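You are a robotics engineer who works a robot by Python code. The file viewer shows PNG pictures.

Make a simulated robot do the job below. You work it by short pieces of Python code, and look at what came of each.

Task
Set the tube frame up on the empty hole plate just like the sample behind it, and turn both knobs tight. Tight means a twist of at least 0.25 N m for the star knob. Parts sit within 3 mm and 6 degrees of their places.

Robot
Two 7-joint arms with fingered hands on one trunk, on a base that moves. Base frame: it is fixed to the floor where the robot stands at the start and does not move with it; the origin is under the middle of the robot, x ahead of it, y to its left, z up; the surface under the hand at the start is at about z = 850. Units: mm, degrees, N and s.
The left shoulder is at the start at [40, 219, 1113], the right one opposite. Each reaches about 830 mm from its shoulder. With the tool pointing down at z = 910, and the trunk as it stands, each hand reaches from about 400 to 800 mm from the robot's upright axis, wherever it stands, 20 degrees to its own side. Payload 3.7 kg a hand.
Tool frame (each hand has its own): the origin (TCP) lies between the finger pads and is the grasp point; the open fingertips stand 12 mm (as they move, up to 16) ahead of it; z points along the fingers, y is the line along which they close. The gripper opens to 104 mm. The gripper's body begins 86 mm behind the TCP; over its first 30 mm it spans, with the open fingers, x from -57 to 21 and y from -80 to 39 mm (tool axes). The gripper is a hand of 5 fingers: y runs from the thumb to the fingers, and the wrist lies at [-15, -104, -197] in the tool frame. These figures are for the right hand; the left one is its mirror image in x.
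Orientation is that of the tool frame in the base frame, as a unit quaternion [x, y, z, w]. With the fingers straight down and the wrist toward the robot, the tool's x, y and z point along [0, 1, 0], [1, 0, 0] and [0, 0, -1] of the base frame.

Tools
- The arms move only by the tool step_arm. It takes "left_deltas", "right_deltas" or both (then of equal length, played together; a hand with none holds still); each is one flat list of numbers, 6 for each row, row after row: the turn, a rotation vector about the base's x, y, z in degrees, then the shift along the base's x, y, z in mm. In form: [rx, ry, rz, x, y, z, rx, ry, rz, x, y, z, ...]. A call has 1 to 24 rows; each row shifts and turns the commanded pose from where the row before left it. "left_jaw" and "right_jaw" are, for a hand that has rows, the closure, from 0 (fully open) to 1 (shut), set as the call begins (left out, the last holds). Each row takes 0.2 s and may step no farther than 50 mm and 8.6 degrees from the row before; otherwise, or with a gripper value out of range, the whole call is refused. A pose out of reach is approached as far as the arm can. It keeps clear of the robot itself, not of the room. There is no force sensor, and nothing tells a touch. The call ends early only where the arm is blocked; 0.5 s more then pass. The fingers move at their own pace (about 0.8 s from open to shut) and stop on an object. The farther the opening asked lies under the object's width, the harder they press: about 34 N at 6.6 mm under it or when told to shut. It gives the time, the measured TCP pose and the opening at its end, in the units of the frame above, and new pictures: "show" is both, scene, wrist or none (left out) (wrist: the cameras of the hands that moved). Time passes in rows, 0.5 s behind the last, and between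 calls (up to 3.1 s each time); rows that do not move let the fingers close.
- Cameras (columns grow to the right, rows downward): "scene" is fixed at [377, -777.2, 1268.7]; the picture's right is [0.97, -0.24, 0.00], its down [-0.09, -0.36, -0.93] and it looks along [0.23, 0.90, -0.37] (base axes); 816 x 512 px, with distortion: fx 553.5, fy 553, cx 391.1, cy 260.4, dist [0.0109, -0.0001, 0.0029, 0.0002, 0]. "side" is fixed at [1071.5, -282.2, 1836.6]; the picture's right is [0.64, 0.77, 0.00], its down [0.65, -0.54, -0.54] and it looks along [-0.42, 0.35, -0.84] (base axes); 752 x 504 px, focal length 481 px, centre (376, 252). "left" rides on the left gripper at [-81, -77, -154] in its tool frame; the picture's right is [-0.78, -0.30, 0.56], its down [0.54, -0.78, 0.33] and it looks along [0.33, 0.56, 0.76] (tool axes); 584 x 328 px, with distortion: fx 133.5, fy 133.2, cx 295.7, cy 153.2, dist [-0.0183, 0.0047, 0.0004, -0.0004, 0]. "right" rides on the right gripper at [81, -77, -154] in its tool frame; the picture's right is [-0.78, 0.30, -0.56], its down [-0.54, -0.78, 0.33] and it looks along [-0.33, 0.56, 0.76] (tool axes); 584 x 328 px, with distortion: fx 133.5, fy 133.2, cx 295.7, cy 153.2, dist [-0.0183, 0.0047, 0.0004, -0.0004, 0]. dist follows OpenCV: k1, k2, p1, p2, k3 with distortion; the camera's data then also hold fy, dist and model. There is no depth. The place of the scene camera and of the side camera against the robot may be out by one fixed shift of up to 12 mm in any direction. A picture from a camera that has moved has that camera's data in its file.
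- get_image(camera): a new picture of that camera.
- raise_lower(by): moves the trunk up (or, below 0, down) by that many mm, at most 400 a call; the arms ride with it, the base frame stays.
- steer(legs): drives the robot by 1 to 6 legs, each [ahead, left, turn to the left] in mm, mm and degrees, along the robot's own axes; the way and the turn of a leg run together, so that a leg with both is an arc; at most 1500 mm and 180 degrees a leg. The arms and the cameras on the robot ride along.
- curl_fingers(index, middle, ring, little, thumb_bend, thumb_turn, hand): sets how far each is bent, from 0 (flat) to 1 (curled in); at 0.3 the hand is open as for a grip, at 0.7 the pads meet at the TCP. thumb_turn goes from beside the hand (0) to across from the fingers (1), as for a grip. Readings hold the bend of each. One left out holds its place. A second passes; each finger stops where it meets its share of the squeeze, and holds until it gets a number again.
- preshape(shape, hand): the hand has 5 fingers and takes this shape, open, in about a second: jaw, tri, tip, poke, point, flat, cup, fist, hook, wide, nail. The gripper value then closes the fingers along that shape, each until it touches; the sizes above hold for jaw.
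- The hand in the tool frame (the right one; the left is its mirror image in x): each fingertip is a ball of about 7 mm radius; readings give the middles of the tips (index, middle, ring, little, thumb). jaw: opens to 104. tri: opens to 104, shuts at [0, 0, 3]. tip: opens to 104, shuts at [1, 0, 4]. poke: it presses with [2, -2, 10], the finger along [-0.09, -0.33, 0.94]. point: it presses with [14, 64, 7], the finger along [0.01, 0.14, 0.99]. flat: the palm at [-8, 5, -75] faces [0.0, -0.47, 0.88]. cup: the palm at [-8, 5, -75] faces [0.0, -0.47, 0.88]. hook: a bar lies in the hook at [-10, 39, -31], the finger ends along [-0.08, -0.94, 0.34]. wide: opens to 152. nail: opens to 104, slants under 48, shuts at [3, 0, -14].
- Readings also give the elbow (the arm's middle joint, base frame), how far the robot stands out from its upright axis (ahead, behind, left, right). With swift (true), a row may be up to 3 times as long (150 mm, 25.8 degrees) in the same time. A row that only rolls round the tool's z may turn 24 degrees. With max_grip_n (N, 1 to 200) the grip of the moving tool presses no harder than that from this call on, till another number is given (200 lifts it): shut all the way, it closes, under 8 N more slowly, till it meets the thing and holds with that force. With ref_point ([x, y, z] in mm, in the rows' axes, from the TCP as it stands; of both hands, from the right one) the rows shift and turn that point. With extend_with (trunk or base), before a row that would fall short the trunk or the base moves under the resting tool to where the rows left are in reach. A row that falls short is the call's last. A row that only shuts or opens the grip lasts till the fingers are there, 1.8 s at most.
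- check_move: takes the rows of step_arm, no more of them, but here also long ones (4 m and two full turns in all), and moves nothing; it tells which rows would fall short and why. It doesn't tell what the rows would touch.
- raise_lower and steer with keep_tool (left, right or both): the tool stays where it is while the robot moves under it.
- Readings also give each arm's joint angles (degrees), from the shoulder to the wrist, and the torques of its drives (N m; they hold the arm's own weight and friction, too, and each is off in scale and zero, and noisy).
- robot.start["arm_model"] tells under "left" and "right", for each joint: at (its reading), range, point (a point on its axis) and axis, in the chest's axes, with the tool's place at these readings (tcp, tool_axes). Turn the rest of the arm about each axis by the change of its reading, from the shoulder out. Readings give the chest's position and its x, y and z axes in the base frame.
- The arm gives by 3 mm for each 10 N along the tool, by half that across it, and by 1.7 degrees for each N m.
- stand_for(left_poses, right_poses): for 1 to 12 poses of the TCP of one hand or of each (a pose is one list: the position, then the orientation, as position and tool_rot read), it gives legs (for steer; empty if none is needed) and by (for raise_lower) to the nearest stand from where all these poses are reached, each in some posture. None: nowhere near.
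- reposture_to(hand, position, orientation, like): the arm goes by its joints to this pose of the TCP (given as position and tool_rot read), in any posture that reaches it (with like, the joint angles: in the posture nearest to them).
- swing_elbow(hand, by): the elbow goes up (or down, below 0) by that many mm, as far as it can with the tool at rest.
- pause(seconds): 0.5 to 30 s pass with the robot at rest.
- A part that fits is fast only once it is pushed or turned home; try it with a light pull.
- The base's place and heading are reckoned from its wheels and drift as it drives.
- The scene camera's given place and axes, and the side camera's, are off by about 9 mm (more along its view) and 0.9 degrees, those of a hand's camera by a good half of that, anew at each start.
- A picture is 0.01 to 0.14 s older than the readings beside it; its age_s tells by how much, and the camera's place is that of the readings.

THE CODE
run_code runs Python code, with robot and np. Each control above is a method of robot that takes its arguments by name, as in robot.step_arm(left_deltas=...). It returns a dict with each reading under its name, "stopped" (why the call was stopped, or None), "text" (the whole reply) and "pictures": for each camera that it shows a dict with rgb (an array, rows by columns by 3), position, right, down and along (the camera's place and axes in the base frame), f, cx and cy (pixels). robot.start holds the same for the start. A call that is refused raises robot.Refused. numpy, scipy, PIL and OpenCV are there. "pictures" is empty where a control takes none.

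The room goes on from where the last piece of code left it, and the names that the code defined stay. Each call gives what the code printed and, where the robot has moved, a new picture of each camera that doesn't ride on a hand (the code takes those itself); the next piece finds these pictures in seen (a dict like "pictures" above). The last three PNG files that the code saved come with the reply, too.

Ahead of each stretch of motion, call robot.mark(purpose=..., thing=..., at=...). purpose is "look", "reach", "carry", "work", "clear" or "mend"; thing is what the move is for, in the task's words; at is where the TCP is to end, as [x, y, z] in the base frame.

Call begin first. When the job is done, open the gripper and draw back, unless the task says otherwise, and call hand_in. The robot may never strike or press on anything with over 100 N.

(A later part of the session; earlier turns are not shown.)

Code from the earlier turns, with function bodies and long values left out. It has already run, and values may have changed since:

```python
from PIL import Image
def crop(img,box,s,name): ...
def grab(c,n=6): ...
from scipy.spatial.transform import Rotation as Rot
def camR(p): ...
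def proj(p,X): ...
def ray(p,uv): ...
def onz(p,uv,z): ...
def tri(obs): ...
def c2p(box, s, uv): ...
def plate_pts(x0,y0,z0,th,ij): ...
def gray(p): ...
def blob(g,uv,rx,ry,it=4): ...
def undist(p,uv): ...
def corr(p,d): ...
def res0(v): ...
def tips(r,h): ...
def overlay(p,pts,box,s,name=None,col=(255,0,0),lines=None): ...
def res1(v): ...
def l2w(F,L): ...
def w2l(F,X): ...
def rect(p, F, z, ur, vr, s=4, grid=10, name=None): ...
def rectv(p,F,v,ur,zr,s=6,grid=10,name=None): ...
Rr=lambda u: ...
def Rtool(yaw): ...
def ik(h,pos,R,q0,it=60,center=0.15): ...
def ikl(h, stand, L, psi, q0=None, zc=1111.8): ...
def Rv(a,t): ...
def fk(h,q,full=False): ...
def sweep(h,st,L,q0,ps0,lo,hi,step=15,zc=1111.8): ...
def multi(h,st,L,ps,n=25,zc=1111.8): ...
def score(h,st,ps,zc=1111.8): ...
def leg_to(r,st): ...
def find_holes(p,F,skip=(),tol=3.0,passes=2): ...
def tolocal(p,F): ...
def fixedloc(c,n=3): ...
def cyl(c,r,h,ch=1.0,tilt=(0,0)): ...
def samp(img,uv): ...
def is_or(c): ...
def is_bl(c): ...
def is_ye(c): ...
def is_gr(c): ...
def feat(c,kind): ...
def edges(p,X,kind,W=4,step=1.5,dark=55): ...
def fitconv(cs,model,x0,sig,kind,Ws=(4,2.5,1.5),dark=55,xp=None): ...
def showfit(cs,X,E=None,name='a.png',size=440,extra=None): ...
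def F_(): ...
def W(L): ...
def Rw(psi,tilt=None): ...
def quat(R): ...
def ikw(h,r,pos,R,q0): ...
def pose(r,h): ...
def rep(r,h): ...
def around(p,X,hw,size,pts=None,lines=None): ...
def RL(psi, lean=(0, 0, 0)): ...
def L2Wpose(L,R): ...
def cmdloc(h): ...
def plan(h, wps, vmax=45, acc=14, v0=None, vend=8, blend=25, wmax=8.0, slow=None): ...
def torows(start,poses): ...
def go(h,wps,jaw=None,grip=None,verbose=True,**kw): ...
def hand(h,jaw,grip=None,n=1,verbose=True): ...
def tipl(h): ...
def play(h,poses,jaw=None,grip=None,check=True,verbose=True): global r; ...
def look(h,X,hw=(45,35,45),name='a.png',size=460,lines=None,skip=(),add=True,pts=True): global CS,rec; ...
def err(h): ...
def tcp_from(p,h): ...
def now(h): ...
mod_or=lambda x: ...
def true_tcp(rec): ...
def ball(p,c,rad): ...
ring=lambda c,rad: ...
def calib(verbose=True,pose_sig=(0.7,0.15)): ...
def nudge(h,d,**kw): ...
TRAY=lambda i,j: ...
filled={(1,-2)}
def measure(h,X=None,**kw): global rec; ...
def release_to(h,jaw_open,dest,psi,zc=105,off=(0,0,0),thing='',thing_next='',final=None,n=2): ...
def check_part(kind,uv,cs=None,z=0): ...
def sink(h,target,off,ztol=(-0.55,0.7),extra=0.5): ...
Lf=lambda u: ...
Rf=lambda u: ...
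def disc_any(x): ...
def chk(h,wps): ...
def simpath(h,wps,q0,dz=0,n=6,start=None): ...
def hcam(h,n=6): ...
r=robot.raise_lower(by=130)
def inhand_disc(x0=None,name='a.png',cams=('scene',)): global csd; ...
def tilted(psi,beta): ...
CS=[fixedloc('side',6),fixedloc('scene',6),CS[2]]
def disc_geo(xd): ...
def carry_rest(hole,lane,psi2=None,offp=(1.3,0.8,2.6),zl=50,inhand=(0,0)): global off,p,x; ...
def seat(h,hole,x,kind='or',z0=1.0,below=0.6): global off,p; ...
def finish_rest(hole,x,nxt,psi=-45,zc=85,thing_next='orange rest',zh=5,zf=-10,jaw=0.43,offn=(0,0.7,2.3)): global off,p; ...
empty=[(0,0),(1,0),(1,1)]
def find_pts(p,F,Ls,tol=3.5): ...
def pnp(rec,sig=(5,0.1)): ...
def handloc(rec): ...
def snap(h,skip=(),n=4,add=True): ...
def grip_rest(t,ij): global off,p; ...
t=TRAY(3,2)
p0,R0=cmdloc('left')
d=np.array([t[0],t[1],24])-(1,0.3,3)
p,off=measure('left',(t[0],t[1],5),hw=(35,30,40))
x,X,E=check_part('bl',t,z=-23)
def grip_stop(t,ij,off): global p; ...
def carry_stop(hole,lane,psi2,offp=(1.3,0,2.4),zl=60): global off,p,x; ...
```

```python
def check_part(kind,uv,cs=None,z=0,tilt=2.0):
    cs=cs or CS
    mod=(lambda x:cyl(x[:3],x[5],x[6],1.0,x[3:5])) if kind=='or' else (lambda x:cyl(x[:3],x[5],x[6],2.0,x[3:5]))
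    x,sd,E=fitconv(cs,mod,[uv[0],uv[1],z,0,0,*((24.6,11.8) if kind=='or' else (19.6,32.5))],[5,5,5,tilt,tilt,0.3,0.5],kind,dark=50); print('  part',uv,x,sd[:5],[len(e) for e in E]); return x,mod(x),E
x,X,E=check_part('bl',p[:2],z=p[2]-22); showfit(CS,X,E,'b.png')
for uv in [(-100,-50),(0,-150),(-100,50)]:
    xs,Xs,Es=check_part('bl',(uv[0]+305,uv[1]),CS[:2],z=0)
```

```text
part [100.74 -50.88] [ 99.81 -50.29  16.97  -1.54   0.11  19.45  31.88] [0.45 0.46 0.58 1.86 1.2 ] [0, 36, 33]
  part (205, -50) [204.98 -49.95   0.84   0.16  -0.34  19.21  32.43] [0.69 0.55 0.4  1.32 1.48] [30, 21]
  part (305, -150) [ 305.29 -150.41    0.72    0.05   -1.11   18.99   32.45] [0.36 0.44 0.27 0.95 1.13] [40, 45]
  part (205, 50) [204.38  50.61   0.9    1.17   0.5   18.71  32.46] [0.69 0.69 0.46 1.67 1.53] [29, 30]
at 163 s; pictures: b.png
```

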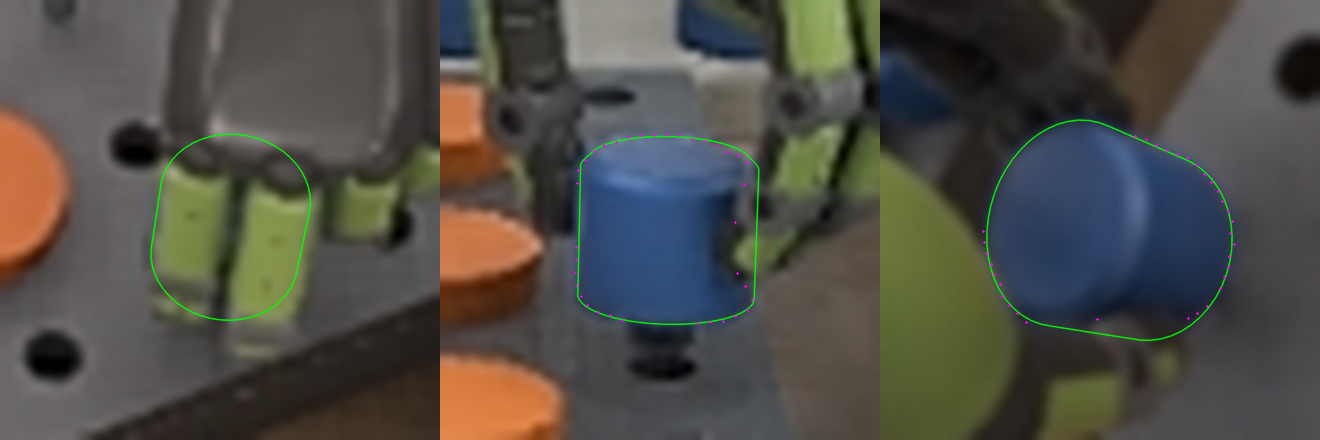

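```python
def seat(h,hole,x,kind='bl',z0=0.8,below=0.8):
    global p,off
    p0,R0=cmdloc(h); n=Rot.from_rotvec(np.radians([x[3],x[4],0])).apply([0,0,1])
    tip=x[:3]-5*n; d=np.array([hole[0]-tip[0],hole[1]-tip[1],0]); print('  shift',d)
    go(h,[(p0+d+[0,0,-(x[2]-15)],R0),(p0+d+[0,0,-(x[2]-z0)-below],R0)],v0=2.5,vend=3,acc=3,blend=1,verbose=False); print('  gap',r[h+'_finger_gap'])
    p,off=measure(h,(hole[0],hole[1],15),hw=(30,30,40))
    x2,X,E=check_part(kind,hole,z=z0+1); showfit(CS,X,E,'b.png'); return x2
def finish_stop(hole,x,nxt,psi,zc=62,lane=()):
    global p,off
    x2=seat('left',hole,x)
    if x2[2]>2.6 or np.hypot(x2[0]-hole[0],x2[1]-hole[1])>2: raise RuntimeError('not seated')
    filled.add((hole[0]//50,hole[1]//50))
    p0,R0=cmdloc('left'); robot.mark(purpose='clear',thing='blue stop',at=W(p0+[0,0,40]).tolist())
    hand('left',0.48,verbose=False)
    if nxt is None: return
    robot.mark(purpose='reach',thing='blue stop',at=W((nxt[0],nxt[1],-2)).tolist())
    d=np.array([nxt[0],nxt[1],22])-(0.6,0.6,2.4)
    go('left',[((p0[0],p0[1],zc),R0)]+[((u,v,zc),R0) for u,v in lane]+[((d[0],d[1],55),RL(psi)),(d,RL(psi))],v0=8,vend=5,blend=25,acc=12)
    p,off=measure('left',(nxt[0],nxt[1],0),hw=(35,30,40))
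    check_part('bl',hole,CS[:2],z=1)
t=TRAY(3,1)
finish_stop((100,-50),x,t,-20,lane=[(110,150)])
```

```text
shift [0.2  0.43 0.  ]
  gap 31.2
  true [101.41 -50.    31.09] off [ 2.51 -0.43 10.95] holes 13
  part (100, -50) [ 99.2  -49.84  11.63   0.29   1.55  18.57  32.23] [0.59 0.51 0.53 0.99 1.99] [0, 33, 28]
Traceback (most recent call last):
  File "code76", line 23, in <module>
    finish_stop((100,-50),x,t,-20,lane=[(110,150)])
    ~~~~~~~~~~~^^^^^^^^^^^^^^^^^^^^^^^^^^^^^^^^^^^^
  File "code76", line 12, in finish_stop
    if x2[2]>2.6 or np.hypot(x2[0]-hole[0],x2[1]-hole[1])>2: raise RuntimeError('not seated')
                                                             ^^^^^^^^^^^^^^^^^^^^^^^^^^^^^^^^
RuntimeError: not seated
at 164 s; pictures: scene, side, a.png, b.png
```

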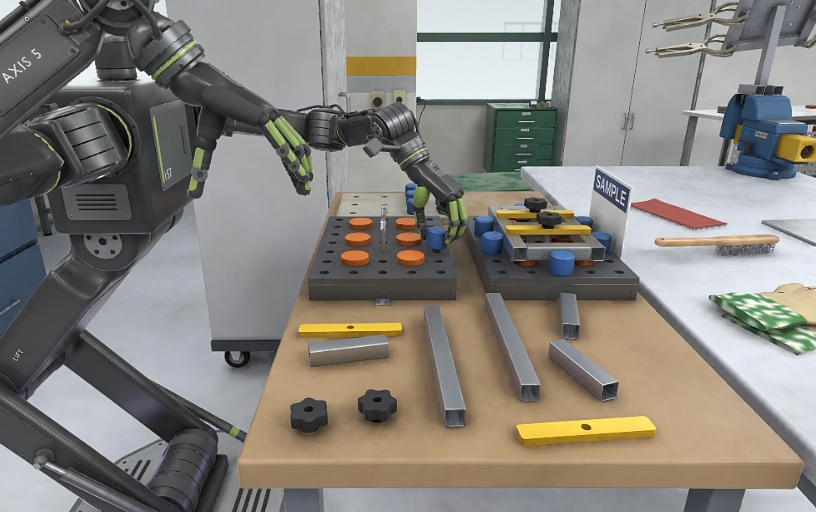

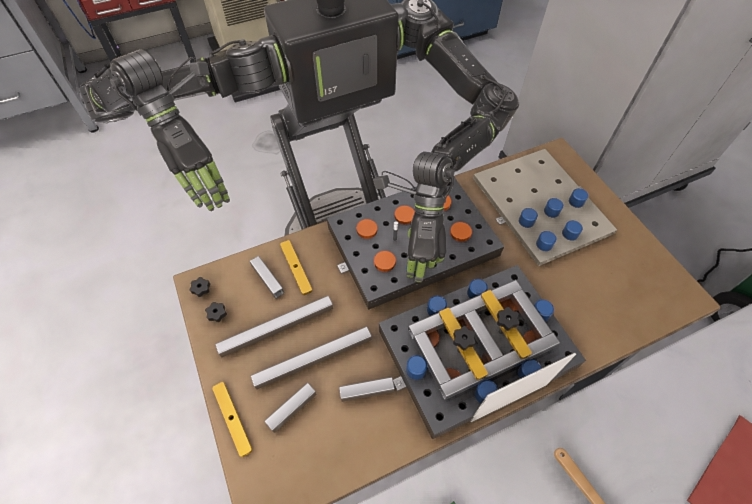

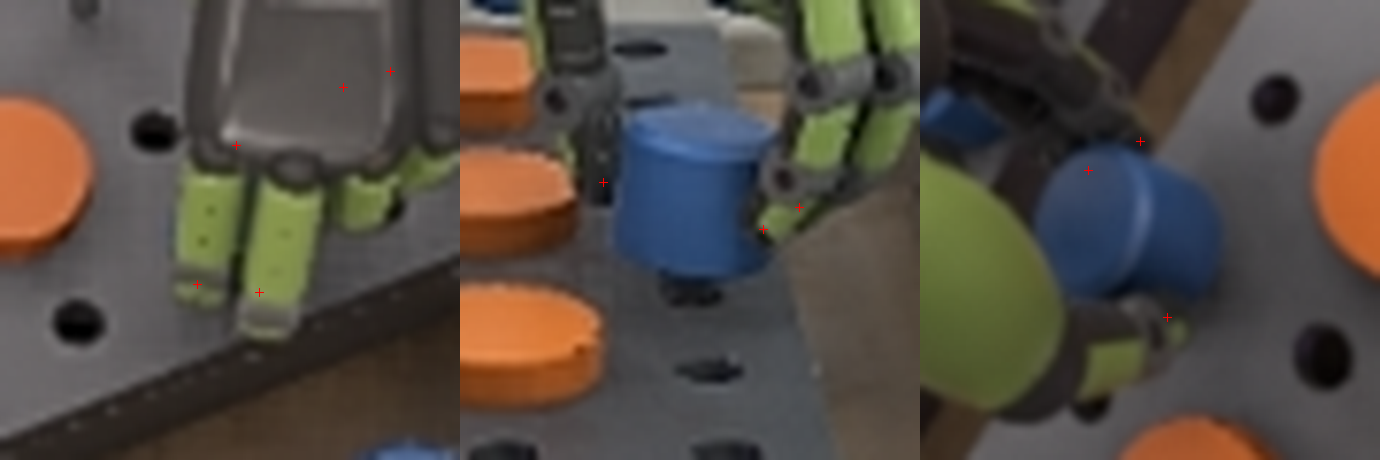

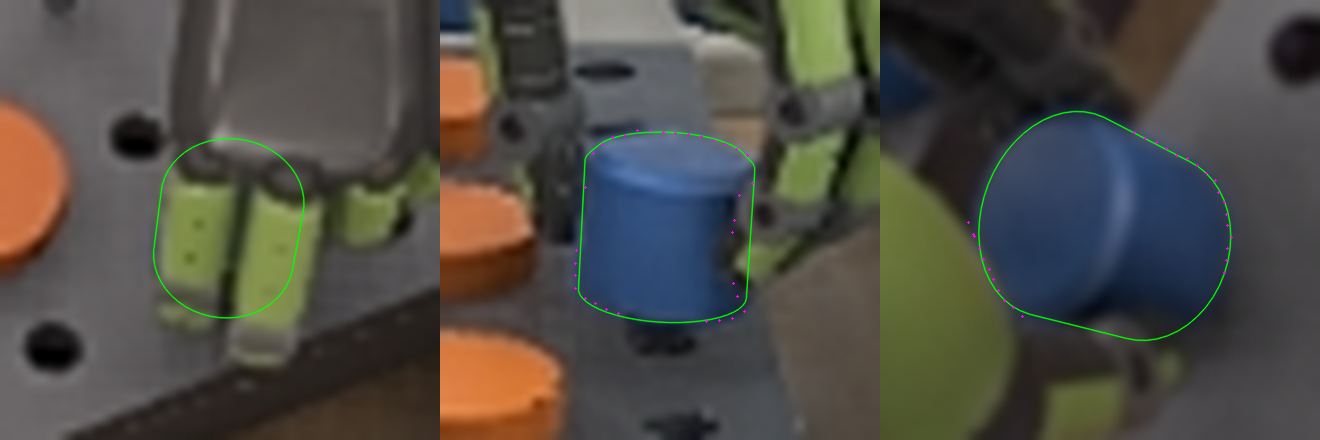

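```python
robot.mark(purpose='mend',thing='blue stop',at=W((100,-50,21)).tolist())
q=fixedloc('scene',8); q['rgb']=np.clip((q['rgb'].astype(float)-10)*2.0,0,255).astype(np.uint8)
a=around(q,(100,-50,8),16,640,None,[ring((100,-50,0),8)])
nudge('left',(0,0,10.5),vend=3,acc=4)
p,off=measure('left',(100,-50,20),hw=(30,30,40))
x,X,E=check_part('bl',(100,-50),z=13.5,tilt=4); showfit(CS,X,E,'b.png')
q=fixedloc('scene',8); q['rgb']=np.clip((q['rgb'].astype(float)-10)*2.0,0,255).astype(np.uint8)
b=around(q,(100,-50,8),16,640,None,[ring((100,-50,0),8)])
Image.fromarray(np.hstack([a,b])).save('c.png')
```

```text
left t 165.5 stop None pos [ 99.63 -48.82  31.33] psi -29.78 z-lean [-0.16  0.02] gap 30.3 q [ 80.  12. -74.  78.  57. -70.  35.] bend [0.59, 0.58, 1.0, 1.0, 0.57, 1.0]
   rows 3 err [0.73 0.75 0.69]
  true [ 99.95 -49.35  32.72] off [1.05 0.22 2.08] holes 13
  part (100, -50) [ 97.56 -49.45  11.61  -0.78   3.27  18.99  32.23] [0.53 0.51 0.45 1.04 1.89] [0, 34, 29]
at 165 s; pictures: scene, side, a.png, b.png, c.png
```

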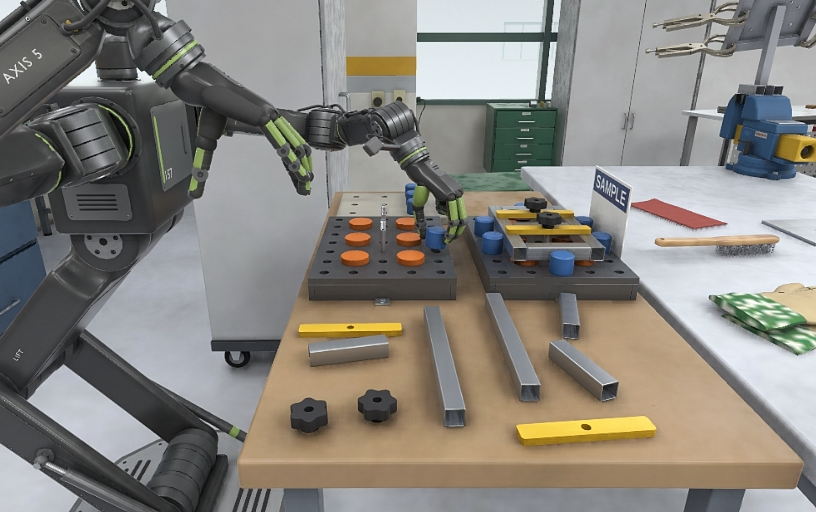

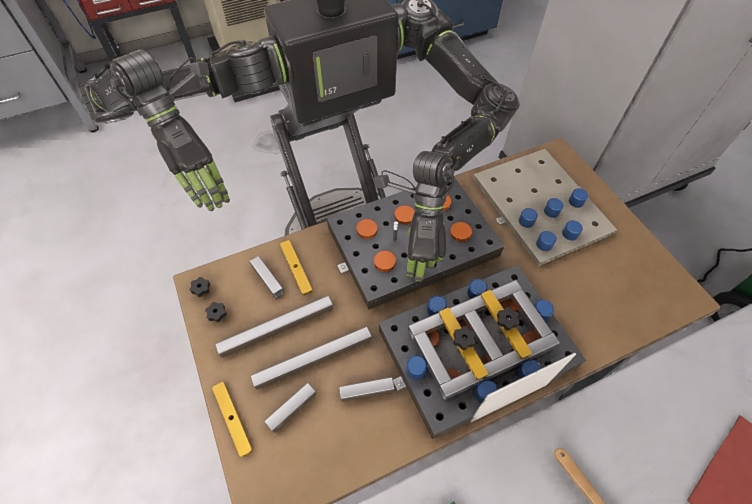

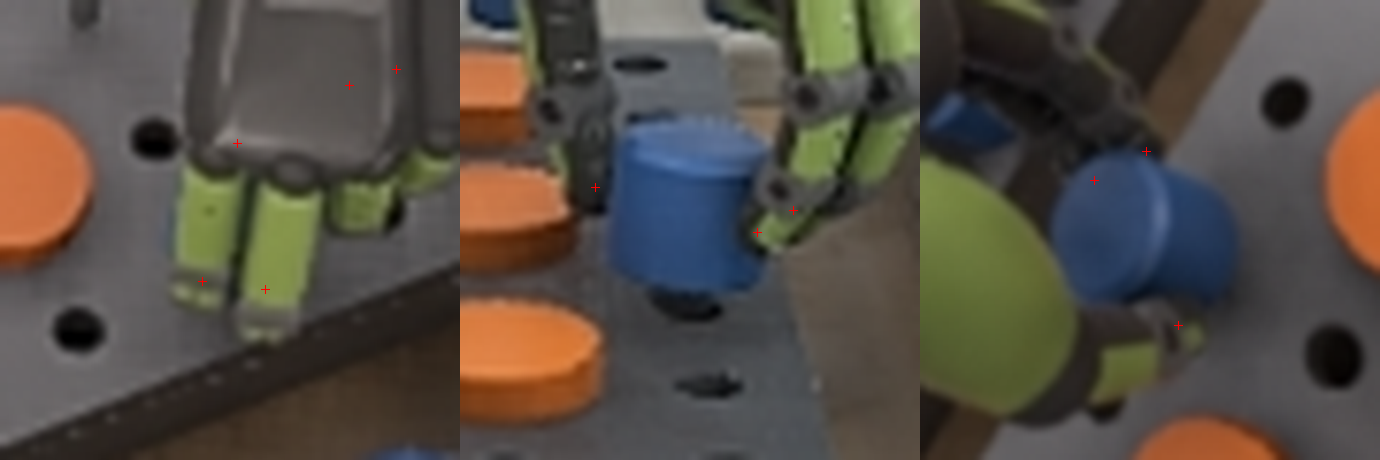

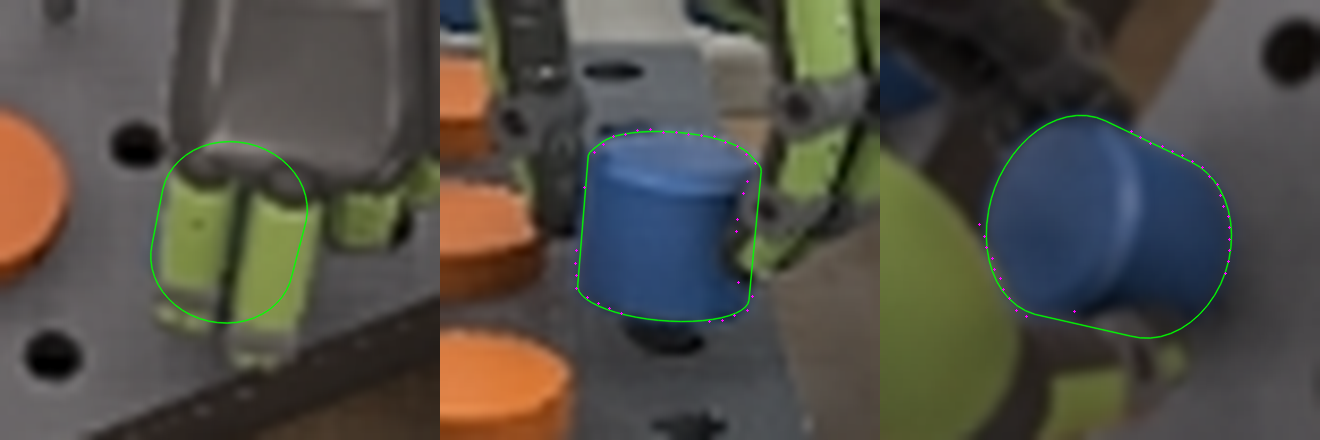

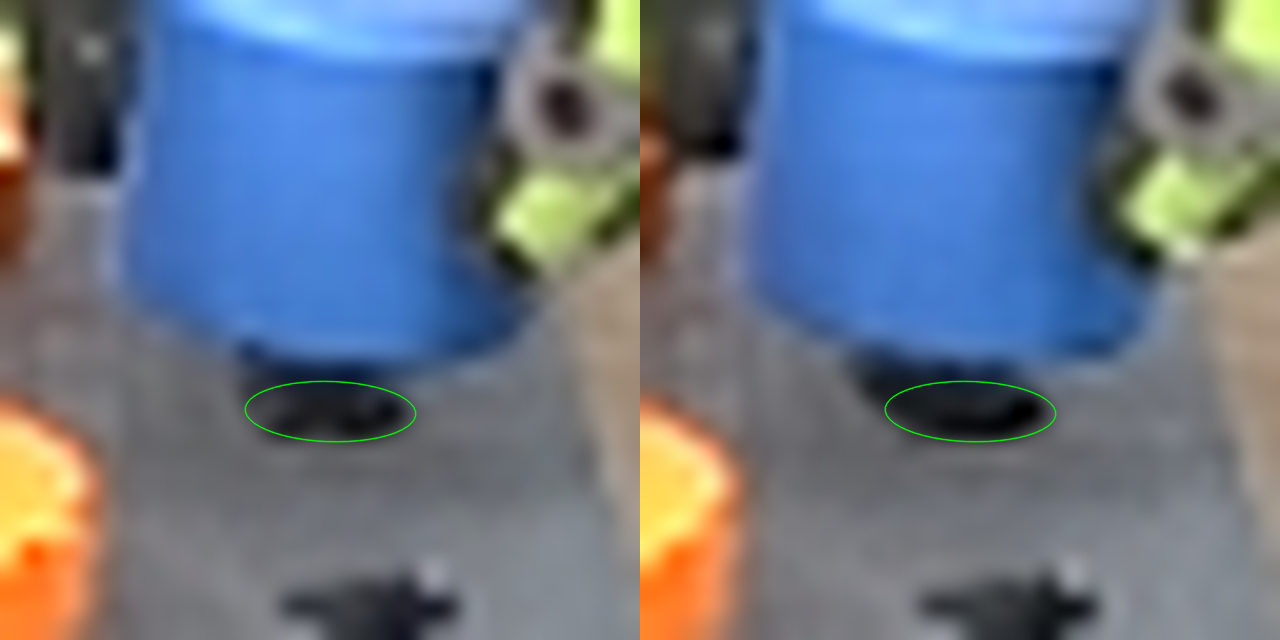

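```python
p0,R0=cmdloc('left'); R1=Rot.from_rotvec(np.radians([0.5,-3,0])).as_matrix()@R0
go('left',[(p0+[1.0,-0.8,1.5],R1)],vend=2,acc=3)
def stemview(hole,name='c.png'):
    q=fixedloc('scene',8); q['rgb']=np.clip((q['rgb'].astype(float)-10)*2.0,0,255).astype(np.uint8)
    vl=[np.array([(hole[0]+s,hole[1],0),(hole[0]+s,hole[1],16)]) for s in(-8,8)]
    Image.fromarray(np.hstack([around(q,(*hole,8),14,560),around(q,(*hole,8),14,560,None,[ring((*hole,0),8)]+vl)])).save(name)
p,off=measure('left',(100,-50,20),hw=(30,30,40))
x,X,E=check_part('bl',(100,-50),z=13,tilt=4); showfit(CS,X,E,'b.png'); stemview((100,-50))
```

```text
left t 166.3 stop None pos [100.15 -50.86  33.63] psi -29.92 z-lean [2.79 0.68] gap 30.2 q [ 80.  13. -75.  80.  54. -69.  37.] bend [0.59, 0.58, 1.0, 1.0, 0.57, 1.0]
   rows 3 err [ 0.25 -0.49  1.49]
  true [101.36 -50.37  34.75] off [1.46 0.01 2.61] holes 13
  part (100, -50) [100.52 -49.16  13.56   1.57   0.16  19.33  31.36] [0.63 0.53 0.45 1.04 1.77] [0, 33, 27]
at 166 s; pictures: scene, side, a.png, b.png, c.png
```

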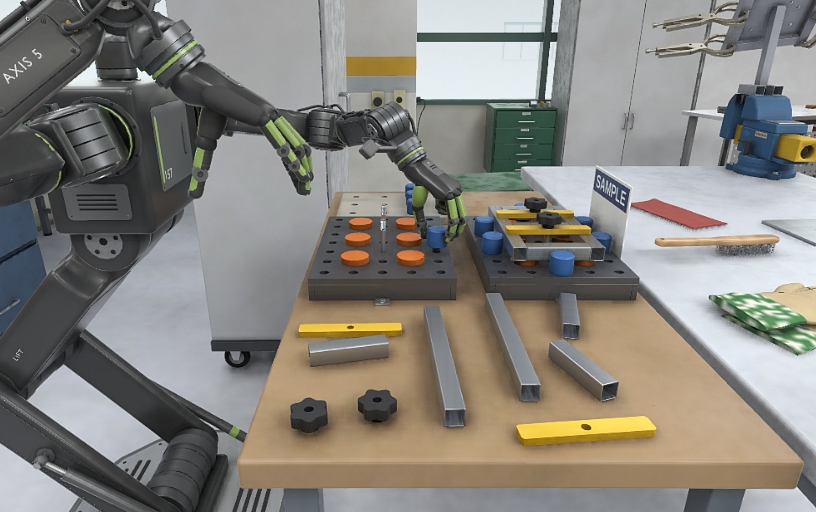

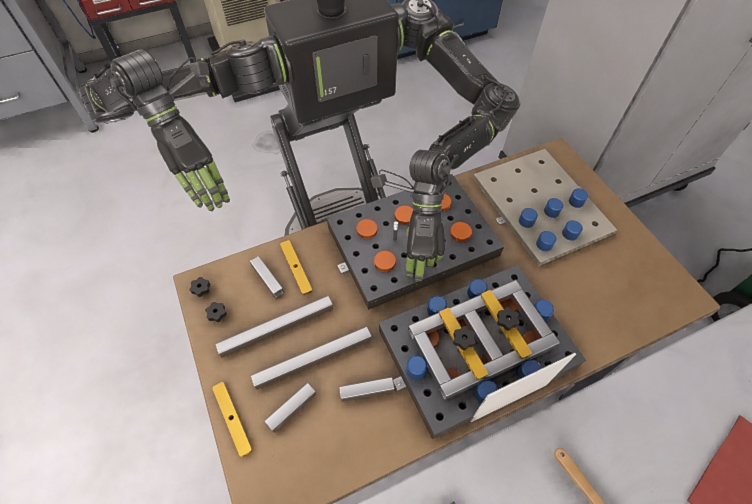

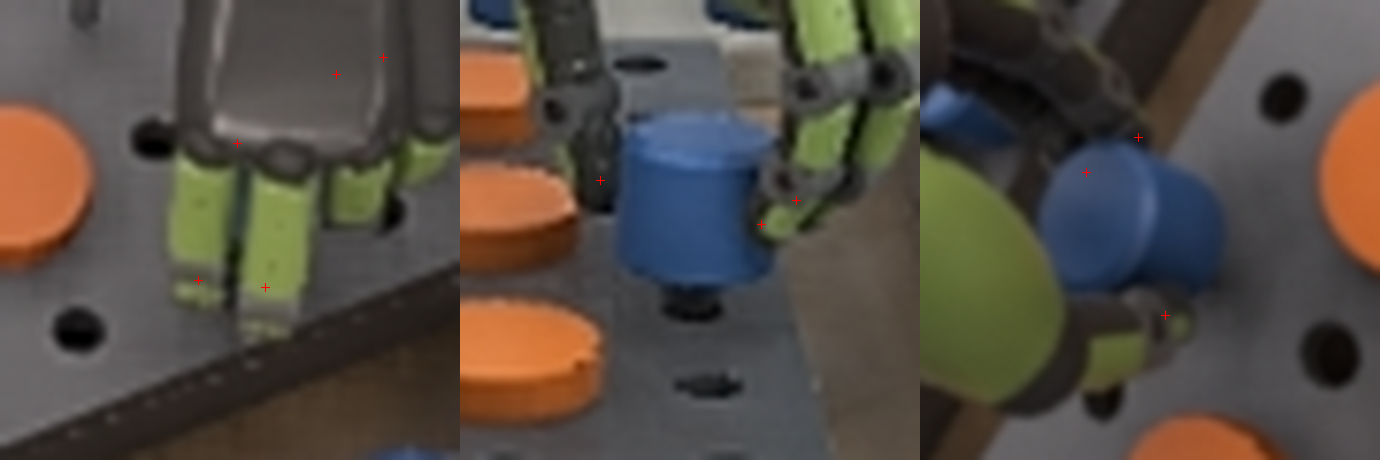

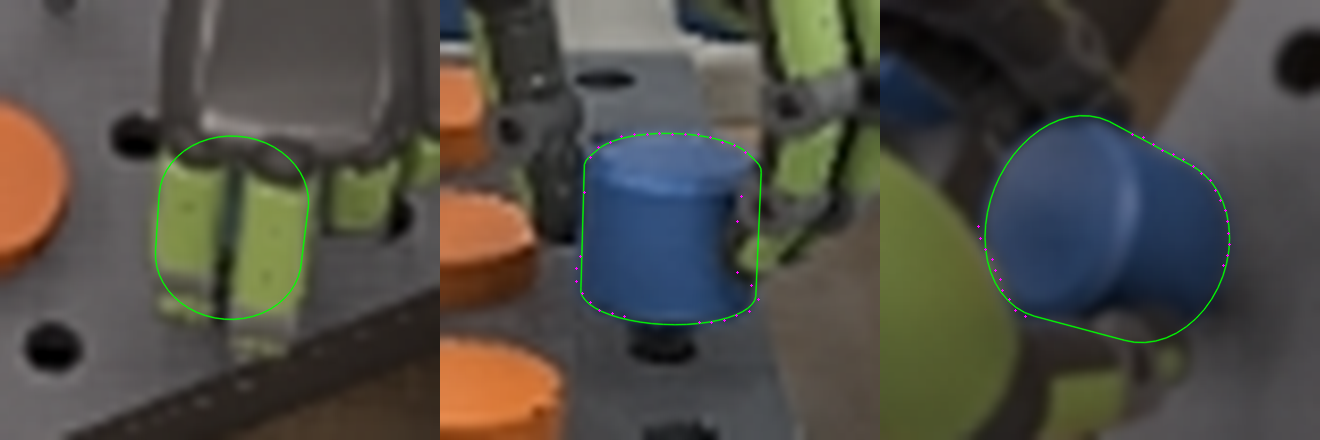

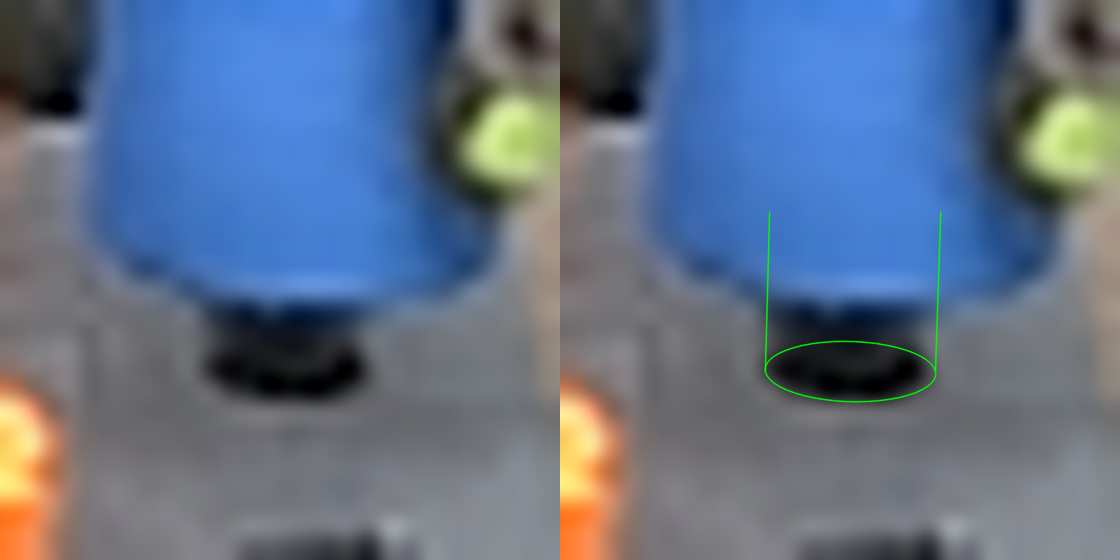

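```python
p0,R0=cmdloc('left')
go('left',[(p0+[-0.2,-0.9,-0.8],R0),(p0+[-0.2,-0.9,-6],R0)],v0=1.5,vend=2,acc=1.5,blend=0.5,verbose=False)
p,off=measure('left',(100,-50,20),hw=(30,30,40))
x,X,E=check_part('bl',(100,-50),z=9,tilt=4); showfit(CS,X,E,'b.png'); stemview((100,-50))
```

```text
true [101.02 -50.65  29.13] off [1.32 0.63 3.  ] holes 13
  part (100, -50) [ 99.98 -49.82   8.97   0.47   1.05  18.96  32.39] [0.55 0.49 0.37 0.98 1.87] [0, 31, 26]
at 167 s; pictures: scene, side, a.png, b.png, c.png
```

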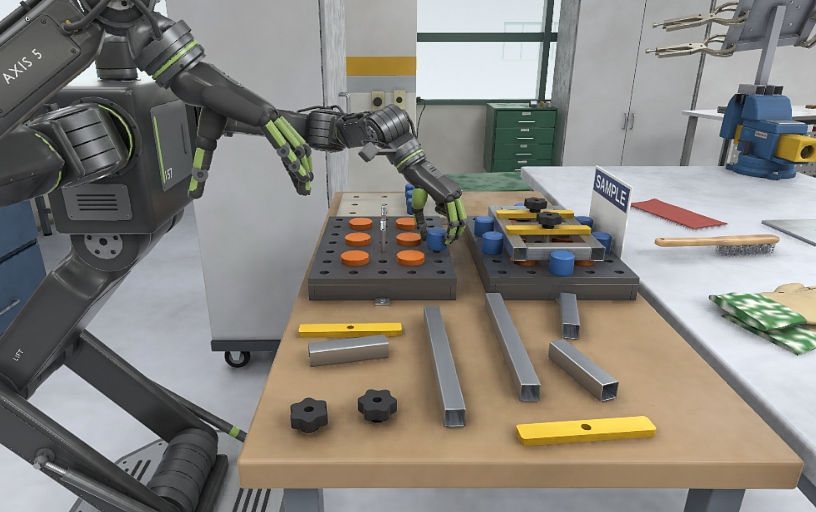

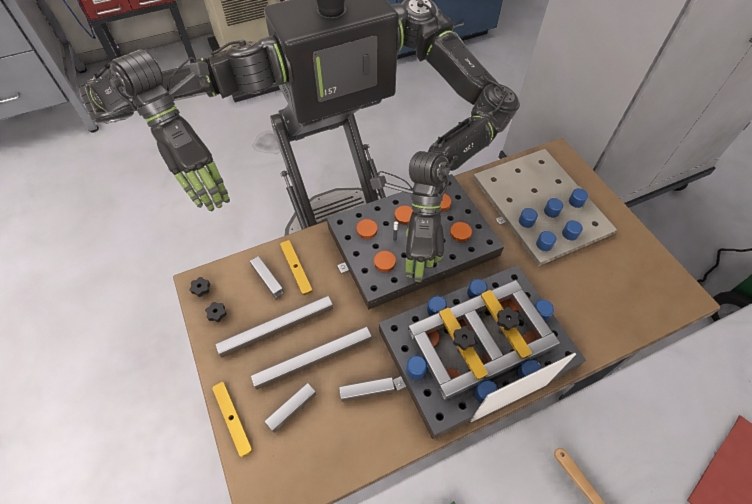

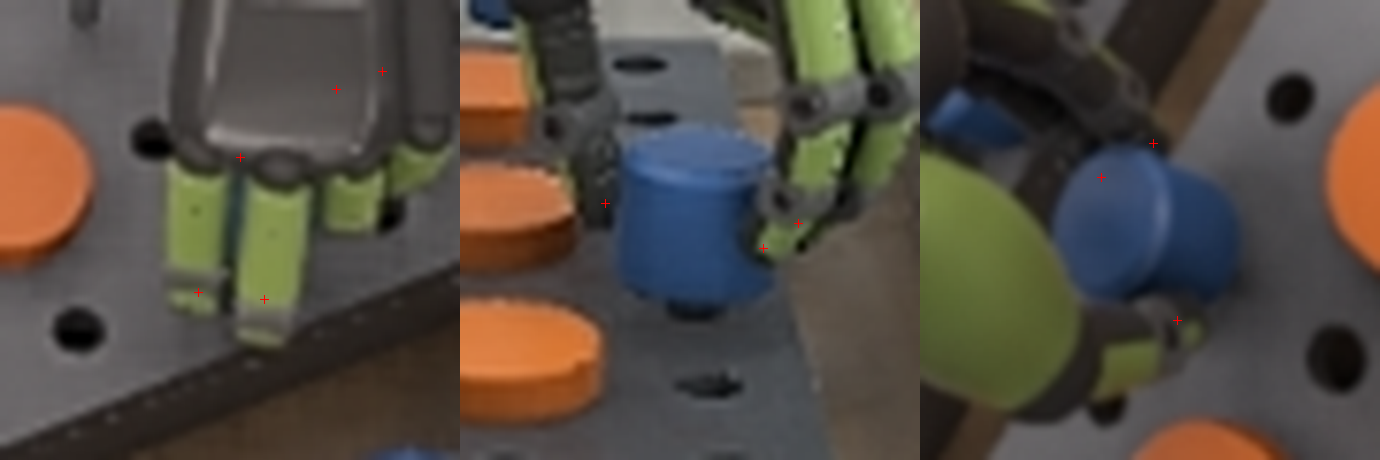

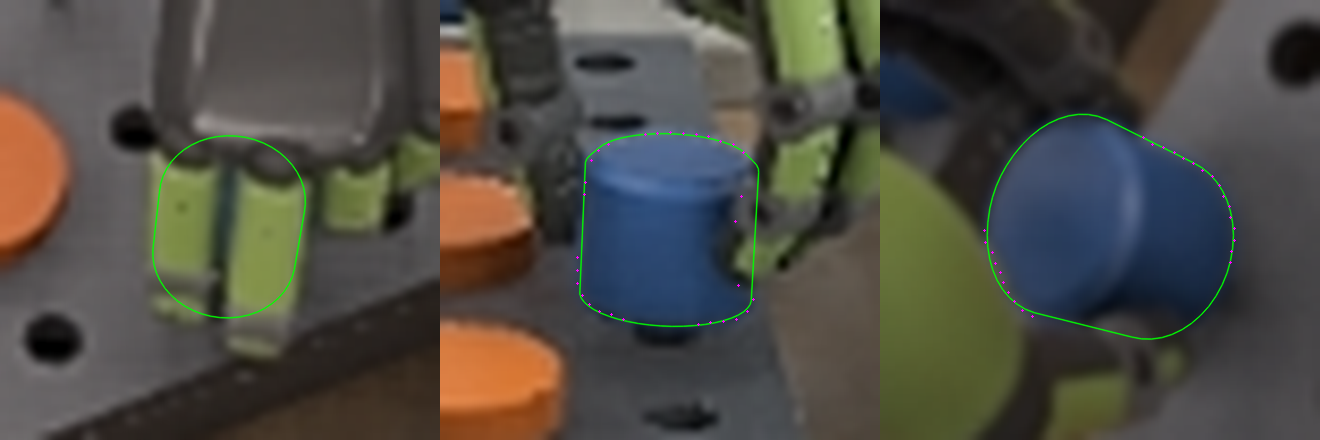

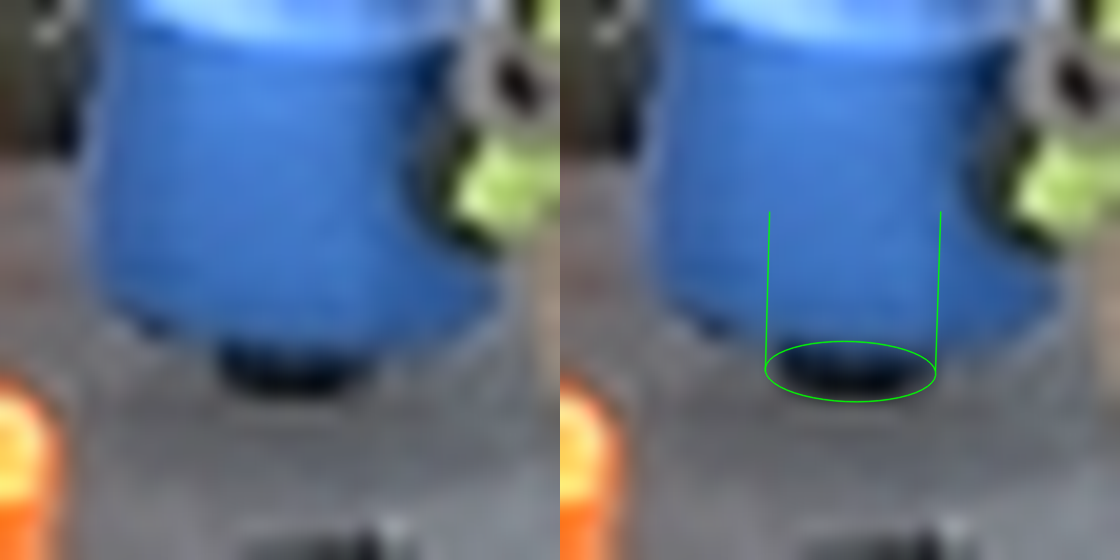

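```python
def leave_stop(hole,nxt,psi,zc=62,lane=()):
    global p,off
    p,off=measure('left',(hole[0],hole[1],15),hw=(30,30,40))
    x2,X,E=check_part('bl',hole,z=1.5); showfit(CS,X,E,'b.png')
    if x2[2]>3.5 or np.hypot(x2[0]-hole[0],x2[1]-hole[1])>2: raise RuntimeError('not seated')
    filled.add((hole[0]//50,hole[1]//50))
    p0,R0=cmdloc('left'); robot.mark(purpose='clear',thing='blue stop',at=W(p0+[0,0,40]).tolist())
    hand('left',0.48,verbose=False)
    if nxt is None: return
    robot.mark(purpose='reach',thing='blue stop',at=W((nxt[0],nxt[1],-2)).tolist())
    d=np.array([nxt[0],nxt[1],22])-(0.6,0.6,2.4)
    go('left',[((p0[0],p0[1],zc),R0)]+[((u,v,zc),R0) for u,v in lane]+[((d[0],d[1],55),RL(psi)),(d,RL(psi))],v0=8,vend=5,blend=25,acc=12)
    p,off=measure('left',(nxt[0],nxt[1],0),hw=(35,30,40))
    check_part('bl',hole,CS[:2],z=1)
robot.mark(purpose='carry',thing='blue stop',at=W((100,-50,21)).tolist())
nudge('left',(0,0,-8.5),vend=3,acc=3,verbose=False)
t=TRAY(3,1)
leave_stop((100,-50),t,-20,lane=[(110,150)])
x,X,E=check_part('bl',t,z=-23)
```

```text
true [100.4  -51.61  22.  ] off [ 0.7  -0.34  4.37] holes 13
  part (100, -50) [100.32 -49.97   1.28   1.93  -0.91  19.12  32.32] [0.58 0.46 0.31 0.95 1.62] [0, 34, 28]
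left t 173.6 stop None pos [149.9  353.39  20.73] psi -20.29 z-lean [-0.15  0.17] gap 54.1 q [ 74.  50. -64.  66.  80. -62.  -8.] bend [0.49, 0.49, 0.95, 0.97, 0.49, 1.0]
   rows 14 err [ 1.1  -0.71  1.13]
  true [150.17 353.85  22.06] off [ 1.37 -0.25  2.46] holes 3
  part (100, -50) [ 99.66 -49.86   0.55   0.45   0.04  19.06  32.59] [0.37 0.42 0.32 0.98 1.11] [43, 52]
  part [149.4 354.7] [149.09 354.84 -23.1   -0.52   0.98  18.71  32.26] [0.37 0.36 0.47 0.9  1.3 ] [32, 29, 55]
at 174 s; pictures: scene, side, b.png, a.png
```

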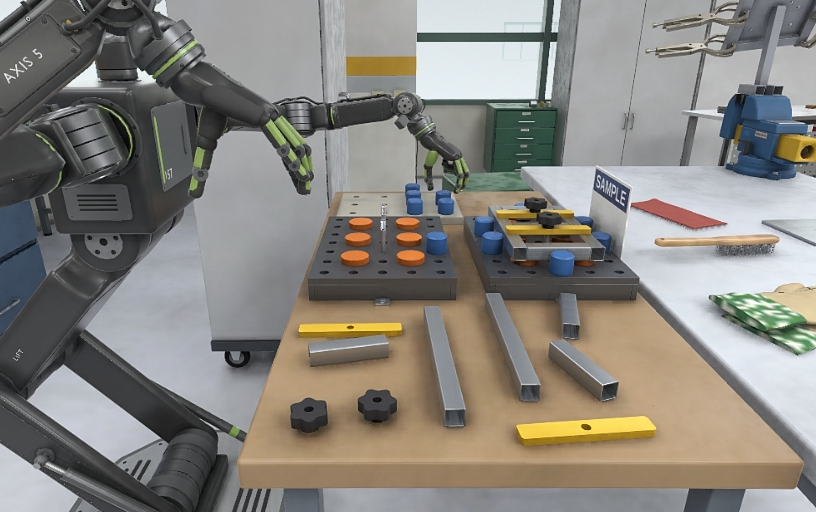

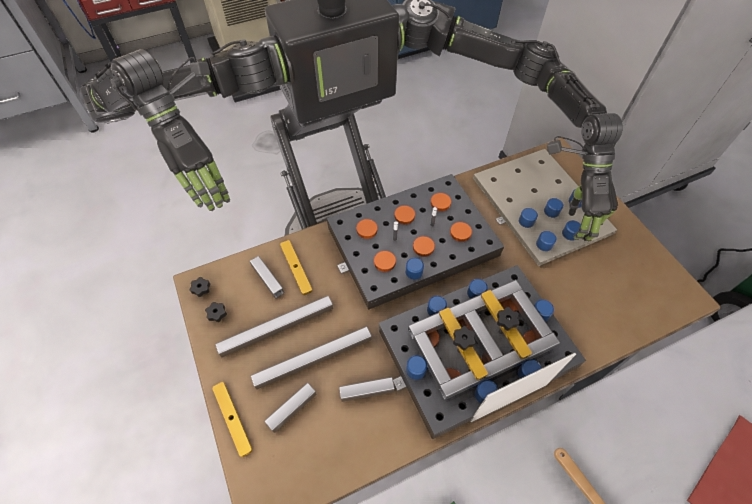

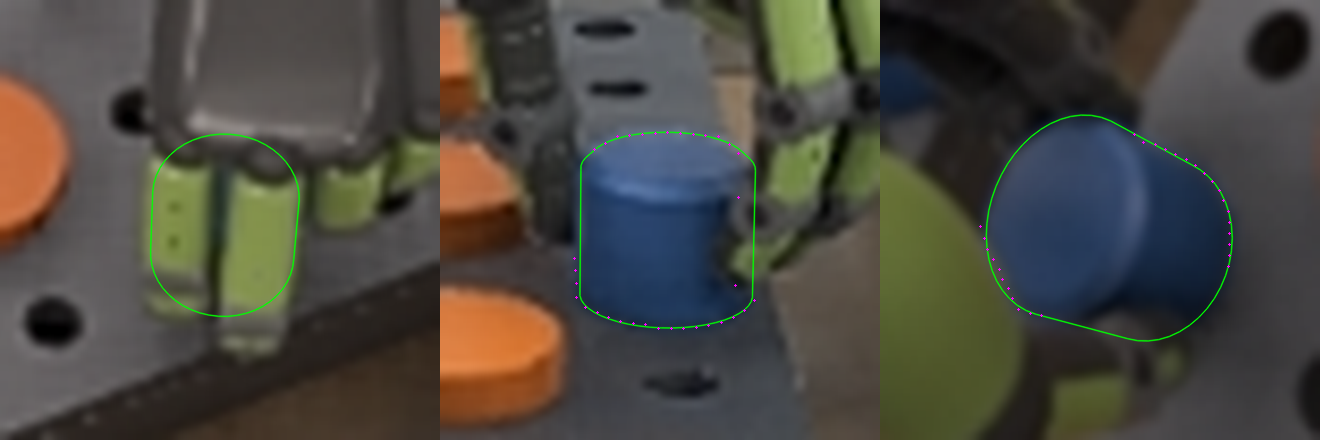

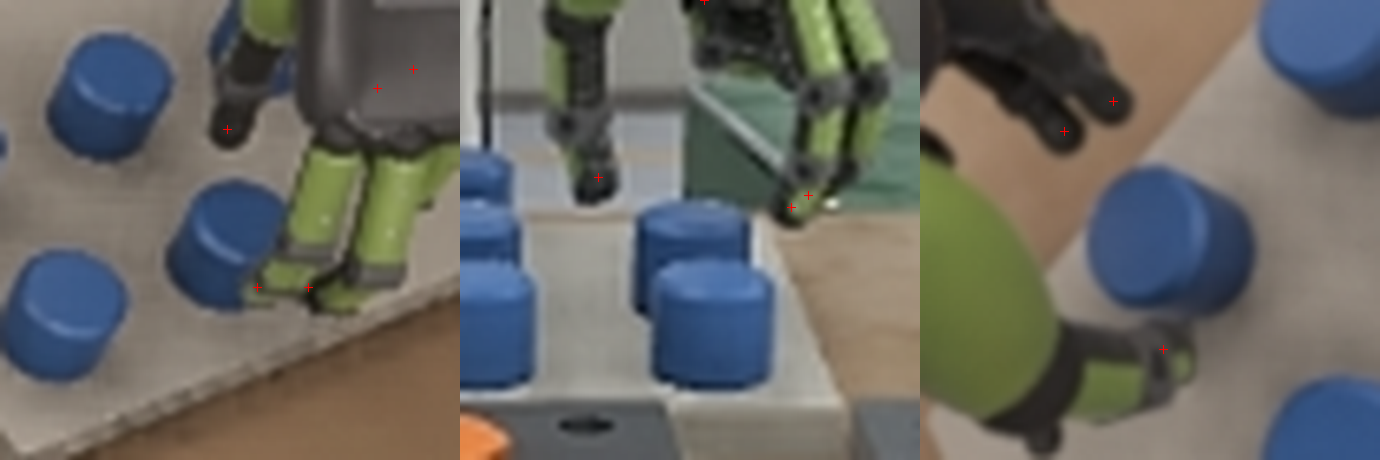

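```python
def carry_stop(hole,lane,psi2,offp=(1.3,0,2.6),zl=60,inhand=(-1,0.6)):
    global x,p,off
    robot.mark(purpose='carry',thing='blue stop',at=W((hole[0],hole[1],21)).tolist())
    p0,R0=cmdloc('left'); R1=RL(psi2); d=np.array([hole[0]-inhand[0],hole[1]-inhand[1],37.5])-offp
    wps=[((p0[0],p0[1],zl),R0)]+[((u,v,zl),R1) for u,v in lane]+[((d[0],d[1],zl),R1),(d,R1)]
    go('left',wps,v0=2.5,acc=7,vmax=38,vend=2.5,blend=25); print('  ',r['left_fingertips'])
    if r['left_finger_gap']<22: raise RuntimeError('lost')
    p,off=measure('left',(hole[0],hole[1],30),hw=(30,30,40))
    x,X,E=check_part('bl',p[:2],z=p[2]-22,tilt=3); showfit(CS,X,E,'b.png'); stemview(hole)
grip_stop(t,(3,1),off)
carry_stop((100,50),[(108,200)],-30)
```

```text
gap 33.8 [0.58, 0.58, 1.0, 1.0, 0.56, 1.0] [[-9.1, 22.6, 4.1], [8.8, 23.4, 3.6], [24.0, -6.8, -62.9], [35.9, -7.4, -69.8], [0.1, -25.0, 3.7]]
left t 180.0 stop None pos [98.92 47.85 35.73] psi -30.29 z-lean [-0.16  0.02] gap 33.5 q [ 79.  28. -72.  88.  62. -69.  28.] bend [0.58, 0.58, 1.0, 1.0, 0.56, 1.0]
   rows 15 err [-0.78 -1.55  0.83]
   [[-9.1, 22.6, 4.1], [8.8, 23.4, 3.6], [25.3, -4.4, -64.8], [36.7, -6.1, -69.9], [0.1, -25.0, 3.7]]
  true [99.65 48.87 36.81] off [-0.05 -0.53  1.91] holes 15
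  part [99.65 48.87] [99.58 48.74 16.39  0.06 -1.73 18.92 32.36] [0.5  0.39 0.44 1.4  1.66] [7, 30, 36]
at 180 s; pictures: scene, side, a.png, b.png, c.png
```

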